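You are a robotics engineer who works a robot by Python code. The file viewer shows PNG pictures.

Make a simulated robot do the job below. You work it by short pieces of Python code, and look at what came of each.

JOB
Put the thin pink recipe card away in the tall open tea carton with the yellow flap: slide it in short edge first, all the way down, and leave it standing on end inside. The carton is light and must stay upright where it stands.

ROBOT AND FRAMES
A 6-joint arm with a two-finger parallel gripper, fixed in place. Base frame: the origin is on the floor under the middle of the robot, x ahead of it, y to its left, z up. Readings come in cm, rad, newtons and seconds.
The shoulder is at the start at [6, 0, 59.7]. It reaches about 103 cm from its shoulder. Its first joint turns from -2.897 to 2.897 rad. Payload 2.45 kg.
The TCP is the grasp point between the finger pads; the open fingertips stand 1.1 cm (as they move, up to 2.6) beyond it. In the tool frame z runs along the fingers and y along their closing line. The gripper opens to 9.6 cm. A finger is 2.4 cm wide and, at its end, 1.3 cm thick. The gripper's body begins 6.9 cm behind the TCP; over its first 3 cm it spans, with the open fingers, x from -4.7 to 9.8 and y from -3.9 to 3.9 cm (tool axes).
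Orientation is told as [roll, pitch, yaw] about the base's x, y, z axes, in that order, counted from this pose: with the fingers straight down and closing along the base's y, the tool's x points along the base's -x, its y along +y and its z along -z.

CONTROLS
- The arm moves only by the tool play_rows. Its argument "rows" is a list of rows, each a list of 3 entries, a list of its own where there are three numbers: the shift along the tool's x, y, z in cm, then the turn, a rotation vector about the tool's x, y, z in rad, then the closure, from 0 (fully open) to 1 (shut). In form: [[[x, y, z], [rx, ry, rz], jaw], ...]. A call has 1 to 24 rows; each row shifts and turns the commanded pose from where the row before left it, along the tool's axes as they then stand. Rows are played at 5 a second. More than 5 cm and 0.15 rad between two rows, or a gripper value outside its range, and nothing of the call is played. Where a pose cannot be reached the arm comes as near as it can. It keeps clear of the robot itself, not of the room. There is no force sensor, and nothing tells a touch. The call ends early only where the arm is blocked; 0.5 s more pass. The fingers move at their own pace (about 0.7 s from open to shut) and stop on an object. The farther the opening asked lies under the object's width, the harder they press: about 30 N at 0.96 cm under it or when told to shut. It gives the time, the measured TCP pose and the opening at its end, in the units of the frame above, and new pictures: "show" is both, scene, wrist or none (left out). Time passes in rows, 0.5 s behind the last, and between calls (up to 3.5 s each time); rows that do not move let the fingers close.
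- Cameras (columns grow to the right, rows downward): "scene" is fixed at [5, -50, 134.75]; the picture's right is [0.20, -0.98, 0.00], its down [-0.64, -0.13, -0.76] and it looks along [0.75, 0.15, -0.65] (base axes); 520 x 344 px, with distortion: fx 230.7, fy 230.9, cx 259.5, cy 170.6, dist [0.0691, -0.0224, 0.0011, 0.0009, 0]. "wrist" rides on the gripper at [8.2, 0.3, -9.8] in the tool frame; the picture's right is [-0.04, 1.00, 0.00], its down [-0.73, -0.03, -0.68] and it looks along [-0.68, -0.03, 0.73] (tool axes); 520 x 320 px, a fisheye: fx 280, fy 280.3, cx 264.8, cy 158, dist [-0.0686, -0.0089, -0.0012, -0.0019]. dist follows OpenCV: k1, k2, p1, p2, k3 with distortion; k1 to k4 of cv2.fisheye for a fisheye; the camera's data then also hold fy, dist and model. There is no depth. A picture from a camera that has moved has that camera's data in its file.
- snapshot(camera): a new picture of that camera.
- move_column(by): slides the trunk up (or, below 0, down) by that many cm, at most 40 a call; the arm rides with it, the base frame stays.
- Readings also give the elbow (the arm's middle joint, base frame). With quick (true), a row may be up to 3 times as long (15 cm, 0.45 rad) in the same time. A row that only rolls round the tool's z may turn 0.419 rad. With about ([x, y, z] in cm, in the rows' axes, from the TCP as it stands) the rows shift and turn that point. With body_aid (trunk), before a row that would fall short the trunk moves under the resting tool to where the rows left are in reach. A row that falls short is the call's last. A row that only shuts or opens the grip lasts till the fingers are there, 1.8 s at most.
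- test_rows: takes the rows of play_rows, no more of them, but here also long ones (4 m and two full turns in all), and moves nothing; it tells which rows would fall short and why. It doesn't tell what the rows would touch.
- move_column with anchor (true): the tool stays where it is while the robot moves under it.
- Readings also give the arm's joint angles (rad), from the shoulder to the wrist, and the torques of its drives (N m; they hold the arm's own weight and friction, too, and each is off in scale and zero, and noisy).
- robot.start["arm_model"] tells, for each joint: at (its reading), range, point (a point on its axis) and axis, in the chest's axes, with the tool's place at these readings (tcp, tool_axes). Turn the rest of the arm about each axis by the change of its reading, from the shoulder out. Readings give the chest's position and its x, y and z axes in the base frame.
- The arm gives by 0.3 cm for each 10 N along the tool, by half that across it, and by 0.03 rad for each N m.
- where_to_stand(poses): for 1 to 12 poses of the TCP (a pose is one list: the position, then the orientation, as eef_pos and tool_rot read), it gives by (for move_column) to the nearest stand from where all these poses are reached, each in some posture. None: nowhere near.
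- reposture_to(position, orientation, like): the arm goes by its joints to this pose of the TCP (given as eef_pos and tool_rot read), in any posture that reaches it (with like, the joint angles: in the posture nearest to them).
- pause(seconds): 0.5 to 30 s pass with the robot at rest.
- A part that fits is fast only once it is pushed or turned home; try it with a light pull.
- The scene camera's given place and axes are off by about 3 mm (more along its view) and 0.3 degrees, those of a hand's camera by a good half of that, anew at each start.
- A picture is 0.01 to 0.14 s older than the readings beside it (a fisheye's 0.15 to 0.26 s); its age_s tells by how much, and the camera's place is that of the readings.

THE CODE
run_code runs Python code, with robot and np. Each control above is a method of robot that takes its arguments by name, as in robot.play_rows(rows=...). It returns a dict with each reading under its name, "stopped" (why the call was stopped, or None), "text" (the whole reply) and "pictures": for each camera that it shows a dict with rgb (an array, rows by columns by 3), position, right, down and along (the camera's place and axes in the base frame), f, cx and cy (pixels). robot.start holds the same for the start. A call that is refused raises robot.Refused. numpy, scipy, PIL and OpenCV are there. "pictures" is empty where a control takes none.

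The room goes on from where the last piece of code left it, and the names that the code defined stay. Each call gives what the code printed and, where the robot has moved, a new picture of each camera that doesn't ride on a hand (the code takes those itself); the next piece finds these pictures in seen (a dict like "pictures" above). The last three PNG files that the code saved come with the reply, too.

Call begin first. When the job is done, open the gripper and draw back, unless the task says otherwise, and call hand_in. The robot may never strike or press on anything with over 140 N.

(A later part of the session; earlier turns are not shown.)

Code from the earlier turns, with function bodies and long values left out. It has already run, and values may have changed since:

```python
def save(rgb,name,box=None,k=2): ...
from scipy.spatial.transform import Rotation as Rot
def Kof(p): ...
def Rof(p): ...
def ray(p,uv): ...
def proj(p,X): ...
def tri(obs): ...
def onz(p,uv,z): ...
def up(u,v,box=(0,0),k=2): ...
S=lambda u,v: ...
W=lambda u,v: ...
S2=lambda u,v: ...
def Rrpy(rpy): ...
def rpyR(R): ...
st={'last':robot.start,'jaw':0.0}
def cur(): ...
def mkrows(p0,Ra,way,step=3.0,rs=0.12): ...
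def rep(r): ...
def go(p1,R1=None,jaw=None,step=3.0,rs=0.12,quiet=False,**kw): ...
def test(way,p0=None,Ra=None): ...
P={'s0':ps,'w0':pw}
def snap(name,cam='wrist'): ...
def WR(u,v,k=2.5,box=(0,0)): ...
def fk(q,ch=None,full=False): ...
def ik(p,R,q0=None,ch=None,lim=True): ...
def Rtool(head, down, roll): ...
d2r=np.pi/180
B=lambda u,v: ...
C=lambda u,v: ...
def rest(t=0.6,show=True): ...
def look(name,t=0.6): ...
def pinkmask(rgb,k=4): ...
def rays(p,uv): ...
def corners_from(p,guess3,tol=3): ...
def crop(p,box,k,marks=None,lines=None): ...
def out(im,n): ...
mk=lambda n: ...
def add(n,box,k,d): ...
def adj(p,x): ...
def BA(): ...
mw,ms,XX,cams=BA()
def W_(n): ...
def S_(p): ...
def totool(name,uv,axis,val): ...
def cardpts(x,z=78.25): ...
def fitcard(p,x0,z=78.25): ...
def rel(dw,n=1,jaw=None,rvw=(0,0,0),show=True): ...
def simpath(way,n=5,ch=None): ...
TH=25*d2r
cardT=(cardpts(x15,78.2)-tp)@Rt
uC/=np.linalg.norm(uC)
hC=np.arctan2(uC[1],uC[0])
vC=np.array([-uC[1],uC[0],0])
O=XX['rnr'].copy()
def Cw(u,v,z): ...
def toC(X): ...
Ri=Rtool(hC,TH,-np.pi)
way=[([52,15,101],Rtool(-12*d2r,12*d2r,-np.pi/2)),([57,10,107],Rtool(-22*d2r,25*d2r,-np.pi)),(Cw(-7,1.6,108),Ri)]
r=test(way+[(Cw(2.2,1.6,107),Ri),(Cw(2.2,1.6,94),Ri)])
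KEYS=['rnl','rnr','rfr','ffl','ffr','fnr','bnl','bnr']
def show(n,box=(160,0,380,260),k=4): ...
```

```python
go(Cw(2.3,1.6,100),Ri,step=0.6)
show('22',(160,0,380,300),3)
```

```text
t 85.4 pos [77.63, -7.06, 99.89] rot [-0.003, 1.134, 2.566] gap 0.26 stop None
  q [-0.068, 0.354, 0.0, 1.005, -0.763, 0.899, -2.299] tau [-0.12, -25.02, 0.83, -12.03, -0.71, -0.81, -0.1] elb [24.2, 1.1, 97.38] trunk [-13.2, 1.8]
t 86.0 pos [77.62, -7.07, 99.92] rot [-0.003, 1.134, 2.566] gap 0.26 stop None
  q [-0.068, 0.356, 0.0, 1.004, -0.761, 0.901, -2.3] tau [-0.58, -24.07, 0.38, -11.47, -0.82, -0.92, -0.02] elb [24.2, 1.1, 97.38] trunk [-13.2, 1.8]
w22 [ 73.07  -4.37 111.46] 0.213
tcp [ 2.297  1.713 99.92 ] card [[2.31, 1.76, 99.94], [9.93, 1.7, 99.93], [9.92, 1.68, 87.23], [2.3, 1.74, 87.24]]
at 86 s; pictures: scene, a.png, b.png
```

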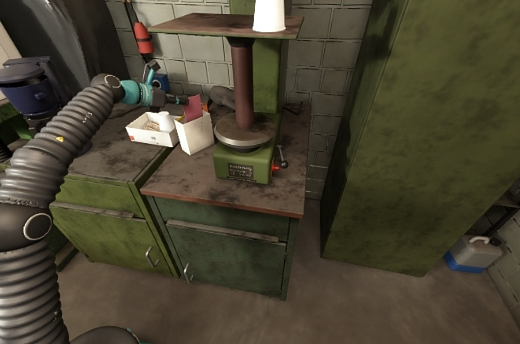

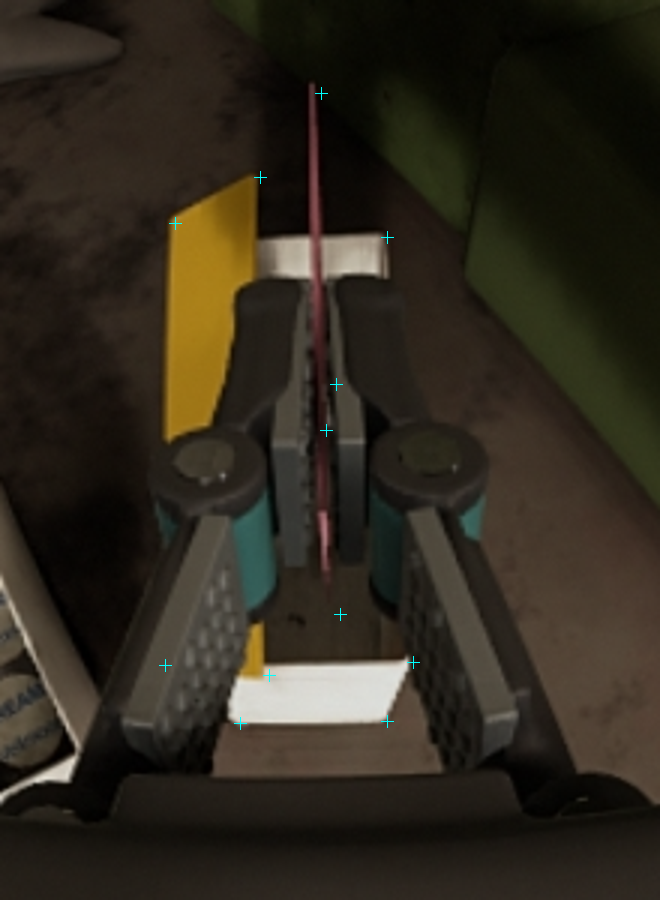

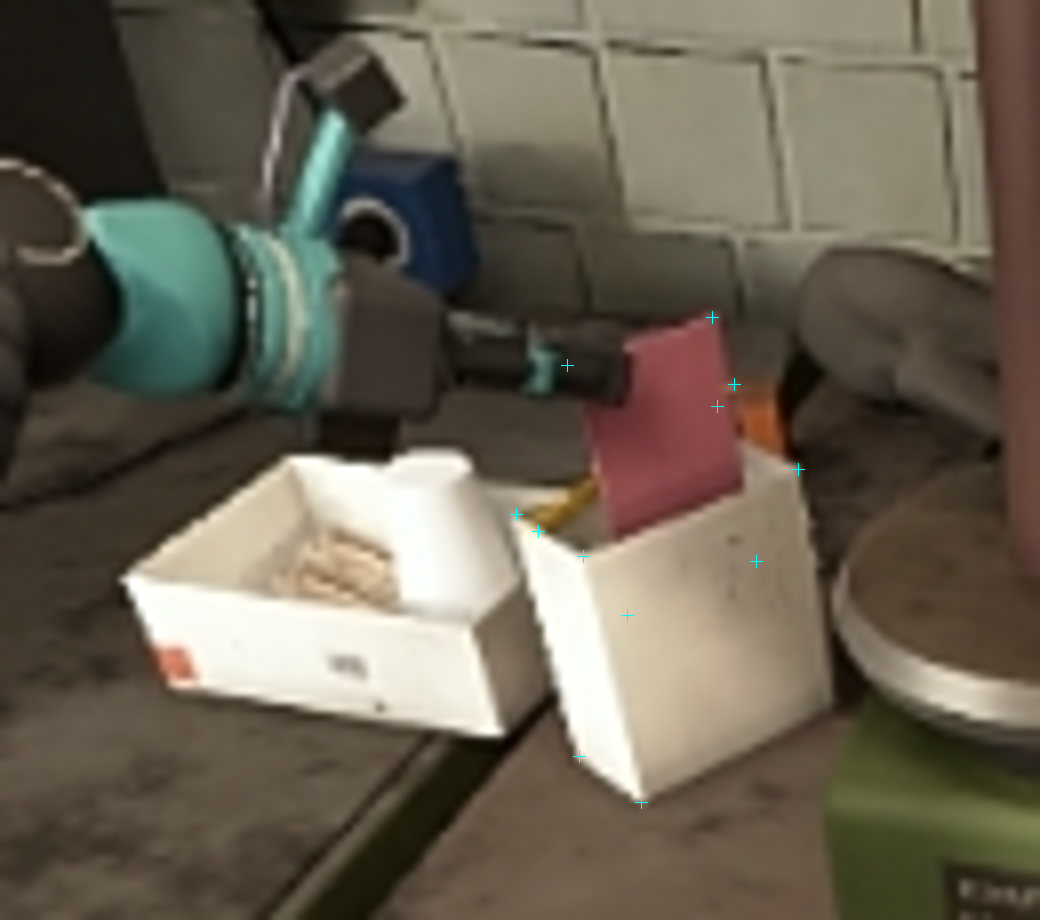

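```python
Ri2=Rot.from_rotvec(uC*3*d2r).as_matrix()@Ri
go(Cw(2.2,1.3,97.5),Ri2,step=0.5)
go(Cw(2.2,1.3,95.2),Ri2,step=0.4)
show('23',(160,0,380,300),3)
tp,Rt=cur();print(toC(tp+np.array([[-1.2,1.4,2.6],[-1.2,-1.4,2.6],[-1.2,2.1,-2.2],[-1.2,-2.1,-2.2]])@Rt.T))
```

```text
t 87.4 pos [77.35, -7.38, 97.49] rot [-0.114, 1.129, 2.463] gap 0.26 stop None
  q [-0.058, 0.318, 0.0, 1.122, -0.784, 0.82, -2.203] tau [-0.3, -23.96, 0.56, -11.86, -0.7, -0.79, -0.04] elb [22.89, 0.95, 97.59] trunk [-13.2, 1.8]
t 89.1 pos [77.59, -7.37, 95.33] rot [-0.131, 1.133, 2.456] gap 0.26 stop None
  q [-0.054, 0.304, 0.0, 1.204, -0.826, 0.759, -2.138] tau [-1.06, -24.41, 0.41, -11.74, -0.79, -0.73, -0.04] elb [22.18, 0.87, 98.0] trunk [-13.2, 1.8]
t 89.7 pos [77.59, -7.36, 95.32] rot [-0.131, 1.133, 2.456] gap 0.26 stop None
  q [-0.054, 0.304, 0.0, 1.204, -0.827, 0.759, -2.138] tau [-0.65, -23.42, 0.44, -12.31, -0.77, -0.79, -0.04] elb [22.18, 0.87, 98.0] trunk [-13.2, 1.8]
w23 [ 72.51  -5.26 106.67] 0.21
tcp [ 2.429  1.453 95.32 ] card [[2.44, 1.5, 95.34], [10.06, 1.49, 95.35], [10.08, 2.15, 82.66], [2.46, 2.17, 82.66]]
[[ 4.288  0.184 93.063]
 [ 4.275  2.98  93.218]
 [-0.063 -0.647 95.042]
 [-0.082  3.547 95.274]]
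at 90 s; pictures: scene, a.png, b.png
```

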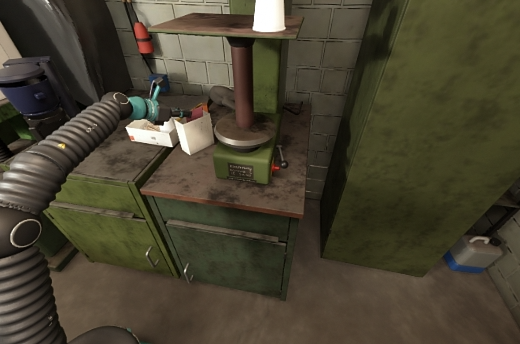

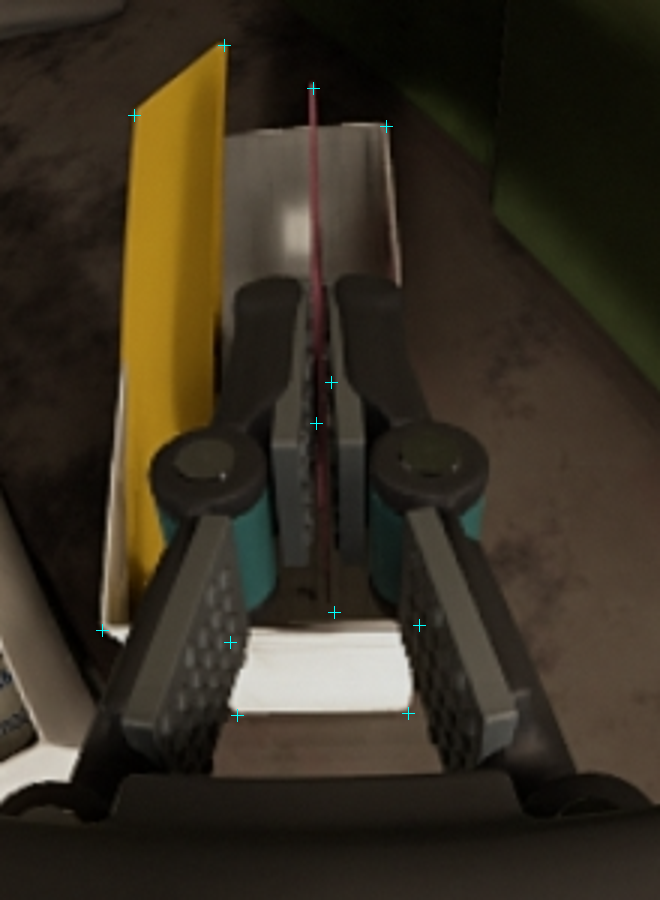

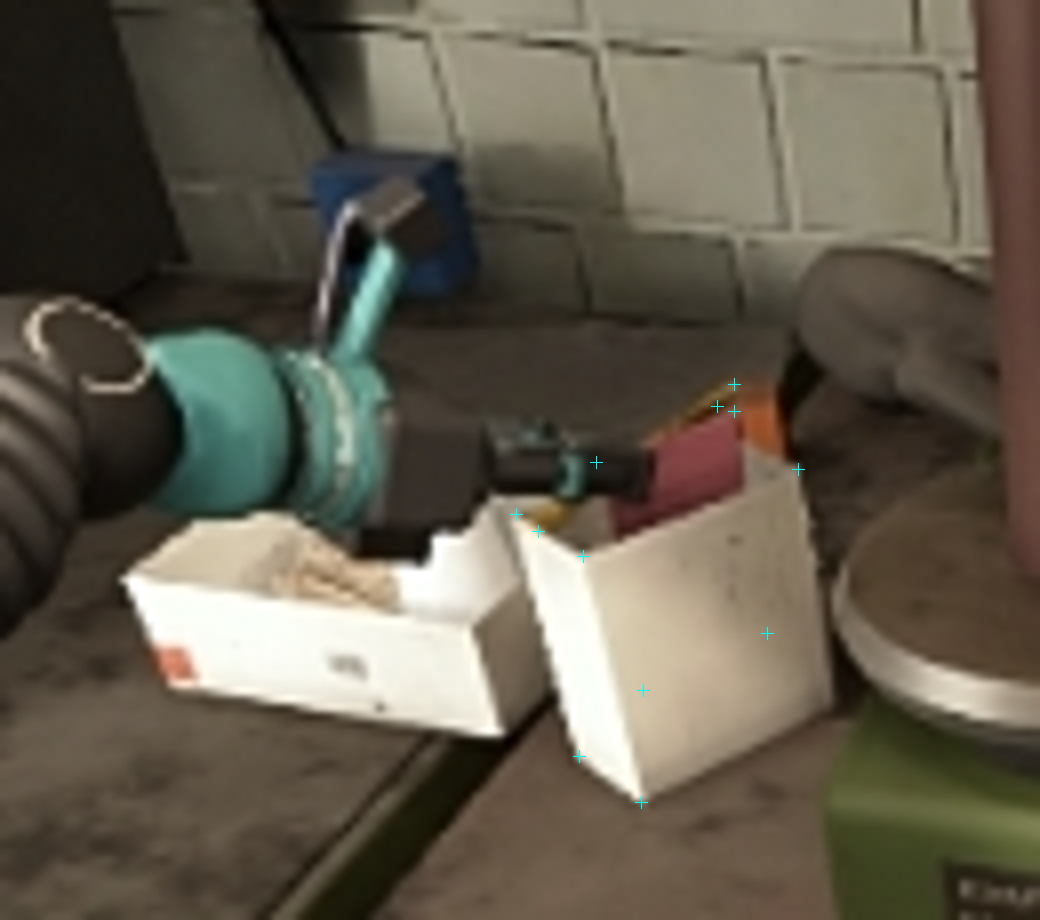

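```python
rel(-0.3*vC+np.array([0,0,-0.6]),4)
rest(0.6)
tp,Rt=cur();F=toC(tp+np.array([[-1.2,1.4,2.6],[-1.2,-1.4,2.6]])@Rt.T);print(F,toC(tp+cardT@Rt.T))
show('24',(160,0,380,300),3)
```

```text
[77.23, -7.64, 94.55] [-0.129, 1.135, 2.458] 0.26 [-0.35, -23.73, 0.34, -11.85, -0.68, -0.82, -0.07]
t 91.4 pos [77.24, -7.64, 94.54] rot [-0.131, 1.133, 2.456] gap 0.26 stop None
  q [-0.047, 0.295, 0.0, 1.232, -0.838, 0.742, -2.121] tau [-0.45, -23.55, 0.46, -12.02, -0.72, -0.81, -0.06] elb [21.87, 0.55, 98.1] trunk [-13.2, 1.8]
[[ 4.145 -0.241 92.283]
 [ 4.132  2.555 92.438]] [[ 2.302  1.077 94.562]
 [ 9.922  1.061 94.567]
 [ 9.932  1.726 81.885]
 [ 2.312  1.741 81.879]]
t 92.0 pos [77.24, -7.64, 94.54] rot [-0.131, 1.133, 2.456] gap 0.26 stop None
  q [-0.049, 0.295, 0.0, 1.232, -0.838, 0.742, -2.121] tau [-0.75, -23.72, 0.57, -11.9, -0.71, -0.75, -0.03] elb [21.87, 0.55, 98.1] trunk [-13.2, 1.8]
w24 [ 72.18  -5.57 106.04] 0.203
tcp [ 2.286  1.028 94.54 ] card [[2.3, 1.08, 94.56], [9.92, 1.06, 94.57], [9.93, 1.73, 81.88], [2.31, 1.74, 81.88]]
at 92 s; pictures: scene, a.png, b.png
```

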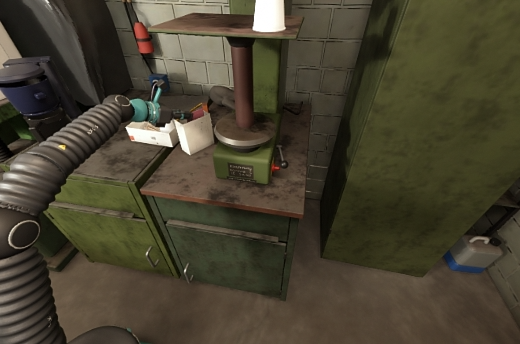

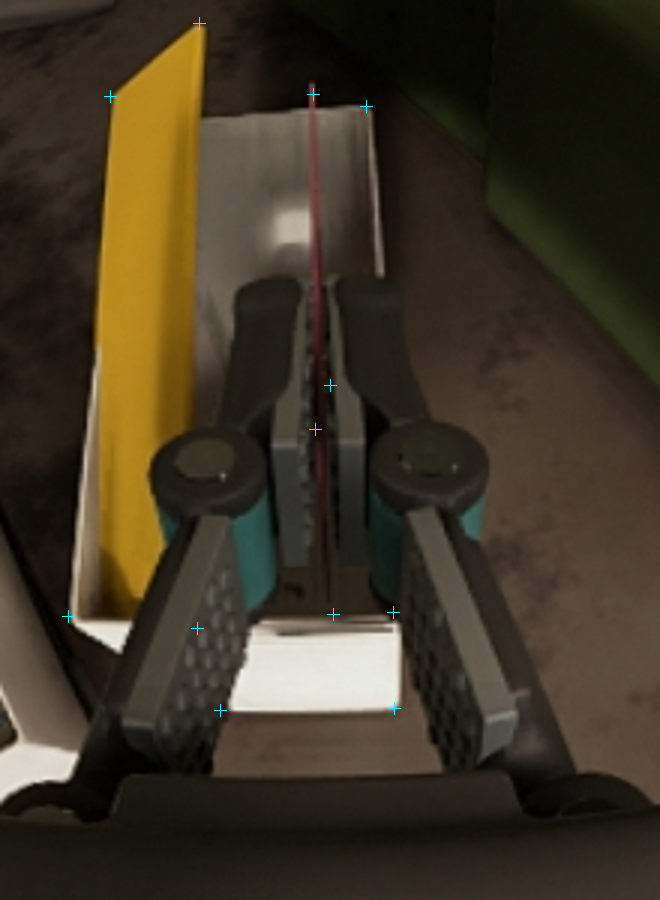

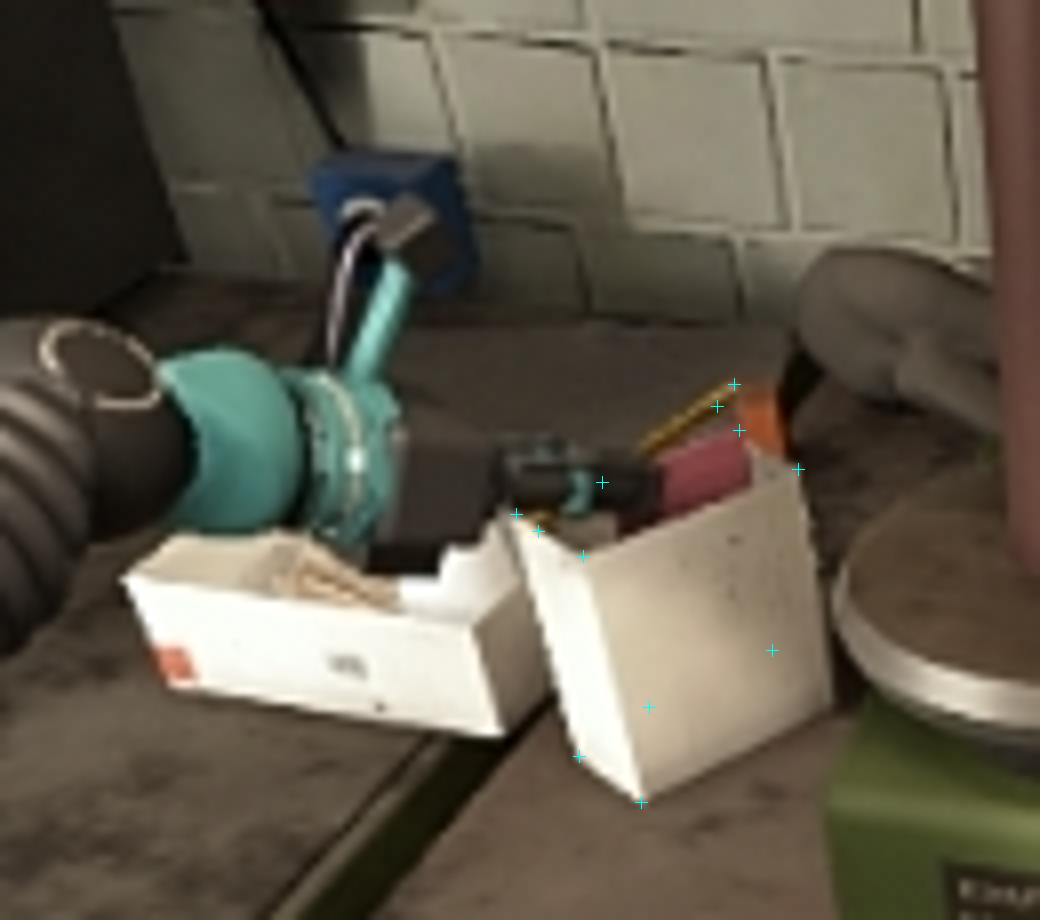

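```python
r=robot.play_rows(rows=[[[0,0,0],[0,0,0],0.92]]*4);st['last']=r;st['jaw']=0.92;rep(r)
rest(1.0)
show('25',(160,0,380,300),3)
```

```text
t 93.0 pos [77.25, -7.63, 94.52] rot [-0.129, 1.133, 2.458] gap 0.79 stop None
  q [-0.049, 0.295, 0.0, 1.232, -0.838, 0.742, -2.121] tau [-0.59, -23.78, 0.42, -12.21, -0.69, -0.74, -0.06] elb [21.87, 0.55, 98.1] trunk [-13.2, 1.8]
t 94.0 pos [77.25, -7.63, 94.53] rot [-0.129, 1.133, 2.458] gap 0.79 stop None
  q [-0.049, 0.295, 0.0, 1.232, -0.838, 0.742, -2.121] tau [-0.37, -23.62, 0.27, -11.71, -0.71, -0.74, -0.06] elb [21.87, 0.55, 98.1] trunk [-13.2, 1.8]
t 94.6 pos [77.25, -7.63, 94.53] rot [-0.129, 1.133, 2.458] gap 0.79 stop None
  q [-0.049, 0.295, 0.0, 1.232, -0.838, 0.742, -2.121] tau [-0.59, -23.39, 0.5, -12.07, -0.74, -0.73, -0.04] elb [21.87, 0.55, 98.1] trunk [-13.2, 1.8]
w25 [ 72.19  -5.56 106.03] 0.213
tcp [ 2.289  1.042 94.53 ] card [[2.3, 1.09, 94.55], [9.92, 1.08, 94.56], [9.93, 1.73, 81.87], [2.31, 1.74, 81.87]]
at 95 s; pictures: scene, a.png, b.png
```

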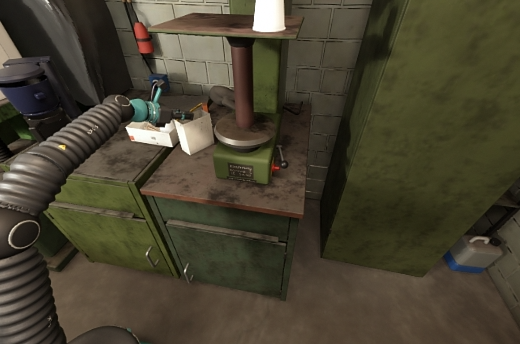

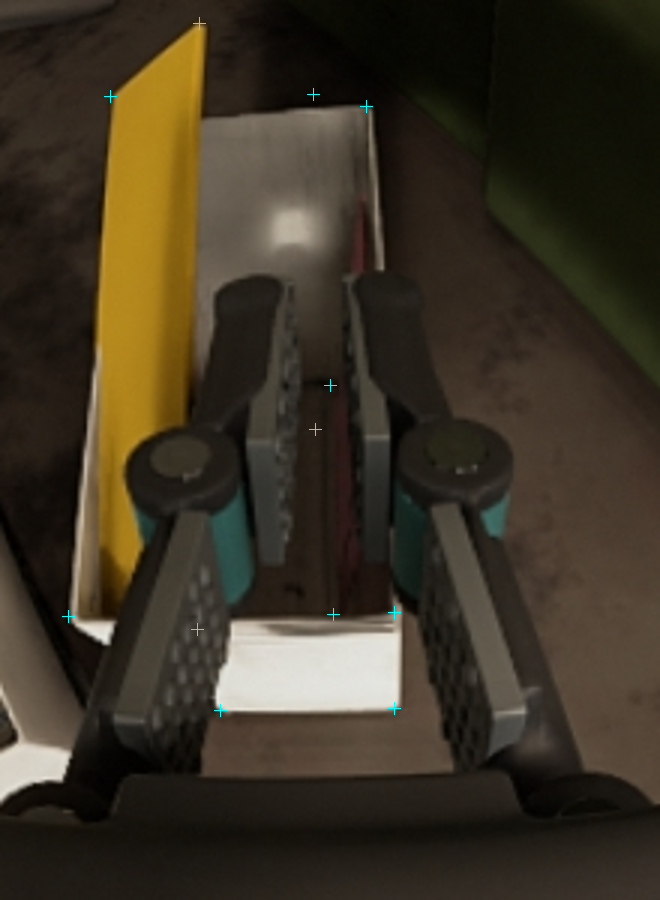

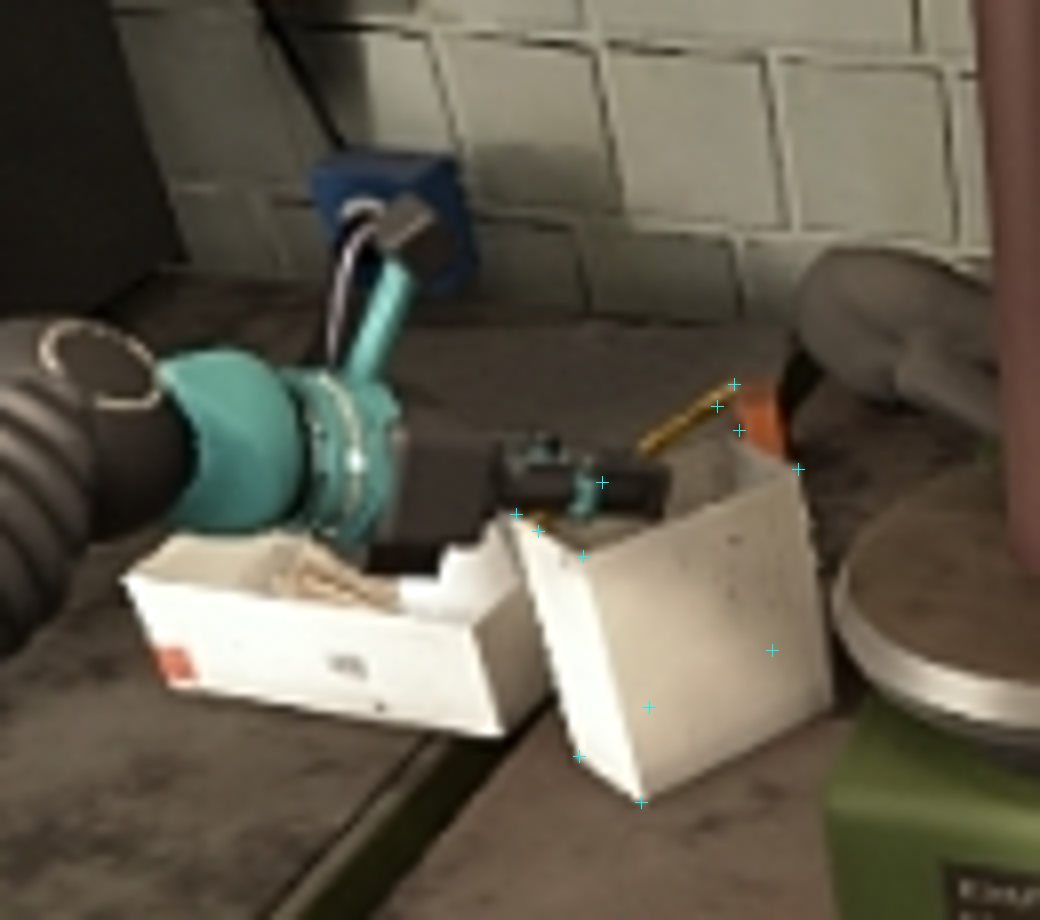

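```python
rel([0,0,6.5],8)
go(Cw(0,2.6,102),Ri,step=1.0)
r=robot.play_rows(rows=[[[0,0,0],[0,0,0],0.0]]);st['last']=r;st['jaw']=0.0
p=look('w26');pp=W_('w26')
def bright(p,g=0.55):
    q=dict(p);q['rgb']=(255*(p['rgb']/255.)**g).astype(np.uint8);return q
out(crop(bright(pp),(210,30,330,220),6,proj(pp,[XX[k] for k in KEYS])),'a.png')
```

```text
[77.43, -7.76, 101.21] [-0.131, 1.133, 2.458] 0.79 [-0.48, -24.45, 0.37, -11.3, -0.79, -1.07, 0.0]
t 97.7 pos [76.28, -5.12, 102.04] rot [-0.009, 1.136, 2.564] gap 0.79 stop None
  q [-0.108, 0.335, 0.0, 0.976, -0.766, 0.958, -2.306] tau [-0.62, -23.58, 0.65, -11.5, -0.81, -0.82, -0.04] elb [23.42, 1.71, 97.57] trunk [-13.2, 1.8]
t 99.2 pos [76.31, -5.09, 102.0] rot [-0.007, 1.136, 2.566] gap 9.62 stop None
  q [-0.108, 0.335, 0.0, 0.976, -0.768, 0.958, -2.306] tau [-0.37, -24.02, 0.92, -11.53, -0.78, -0.87, -0.02] elb [23.2, 1.72, 97.5] trunk [-13.2, 1.8]
w26 [ 71.48  -2.41 113.48] 0.198
at 99 s; pictures: scene, a.png
```

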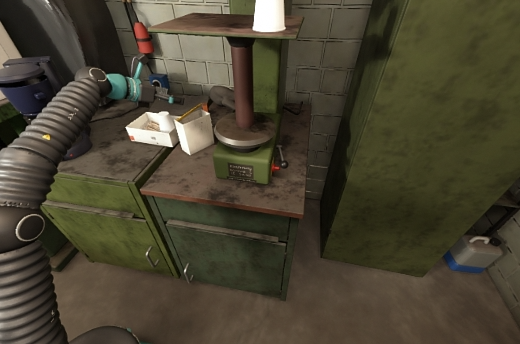

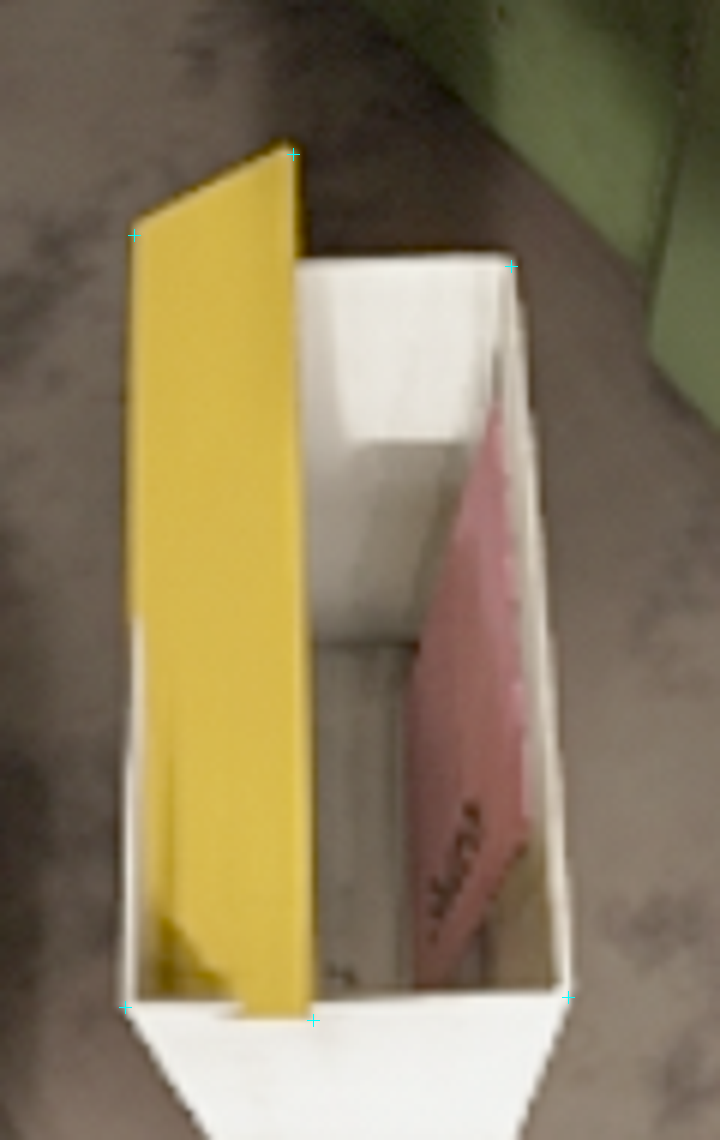

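```python
Q=lambda u,v: up(u,v,(210,30),6)
print('top far',toC(onz(pp,Q(498,400),90.9)),'top near',toC(onz(pp,Q(530,835),90.9)),'bottom far',toC(onz(pp,Q(405,700),78.3)))
rest(8,False)
p=look('w27');pp2=W_('w27')
out(np.hstack([crop(bright(pp),(210,30,330,220),4),crop(bright(pp2),(210,30,330,220),4)]),'a.png')
go(Cw(-12,3,105),Ri,step=2)
go([52,8,104],Rtool(-20*d2r,28*d2r,-np.pi),step=2)
rest(1)
s=snap('sF','scene')
out(np.vstack([crop(P['s1'],(0,0,330,220),3),crop(s,(0,0,330,220),3)]),'b.png')
```

```text
top far [10.24   0.299 90.9  ] top near [ 2.71   0.284 90.9  ] bottom far [10.668  1.84  78.3  ]
t 107.8 pos [76.31, -5.09, 102.0] rot [-0.007, 1.136, 2.566] gap 9.62 stop None
  q [-0.108, 0.335, 0.0, 0.976, -0.768, 0.958, -2.306] tau [-0.89, -23.75, 0.34, -11.27, -0.77, -0.87, -0.08] elb [23.2, 1.72, 97.5] trunk [-13.2, 1.8]
w27 [ 71.48  -2.41 113.48] 0.198
t 109.6 pos [66.21, 1.96, 105.0] rot [0.006, 1.134, 2.572] gap 9.62 stop None
  q [-0.29, 0.126, 0.0, 1.182, -0.89, 1.1, -2.169] tau [-0.09, -17.27, 0.39, -11.06, -0.83, -0.66, -0.09] elb [14.72, 2.66, 100.32] trunk [-13.2, 1.8]
t 111.8 pos [51.84, 8.01, 103.81] rot [-0.003, 1.082, 2.79] gap 9.62 stop None
  q [-0.492, -0.222, 0.0, 1.55, -0.833, 1.093, -2.189] tau [-0.72, -7.52, 0.48, -11.08, -0.95, -0.71, -0.04] elb [1.26, -2.44, 101.01] trunk [-13.2, 1.8]
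t 112.8 pos [51.85, 7.99, 103.81] rot [-0.002, 1.082, 2.791] gap 9.62 stop None
  q [-0.49, -0.22, 0.0, 1.55, -0.833, 1.094, -2.19] tau [-0.86, -8.56, 0.52, -10.99, -0.91, -0.76, -0.03] elb [1.35, -2.34, 101.14] trunk [-13.2, 1.8]
at 113 s; pictures: scene, a.png, b.png
```

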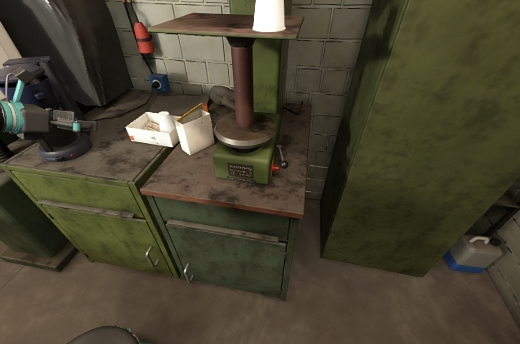

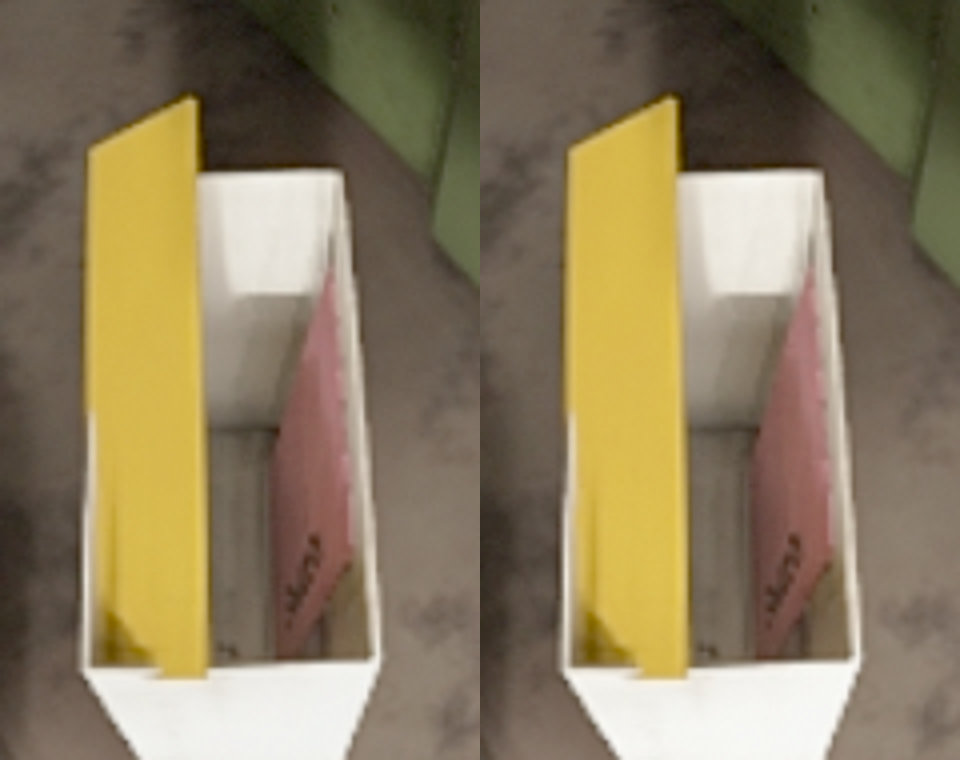

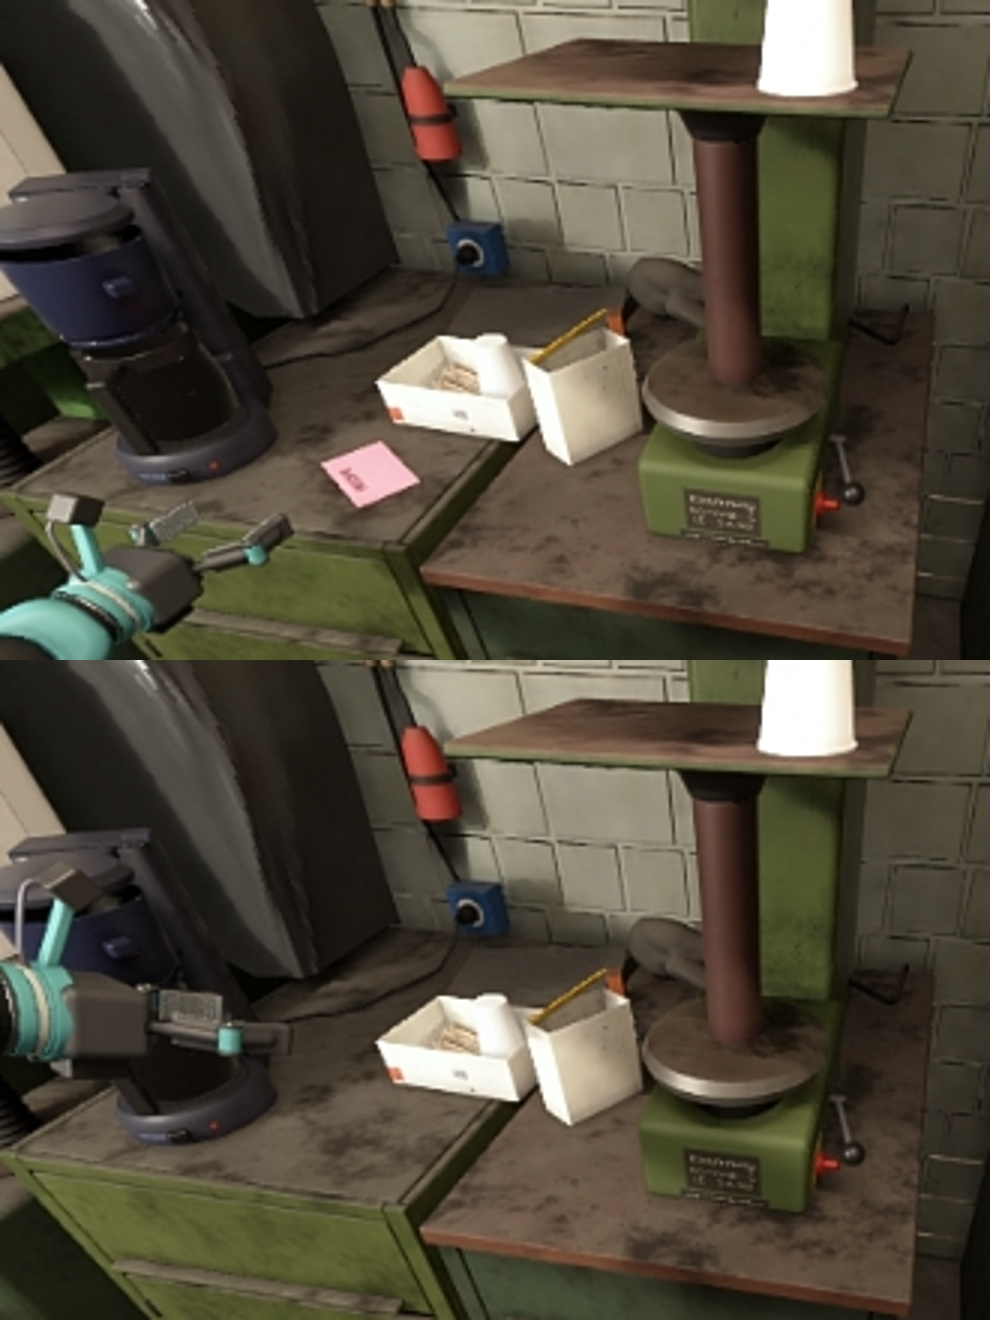

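Request:
hand_in()

```text
Handed in.
```

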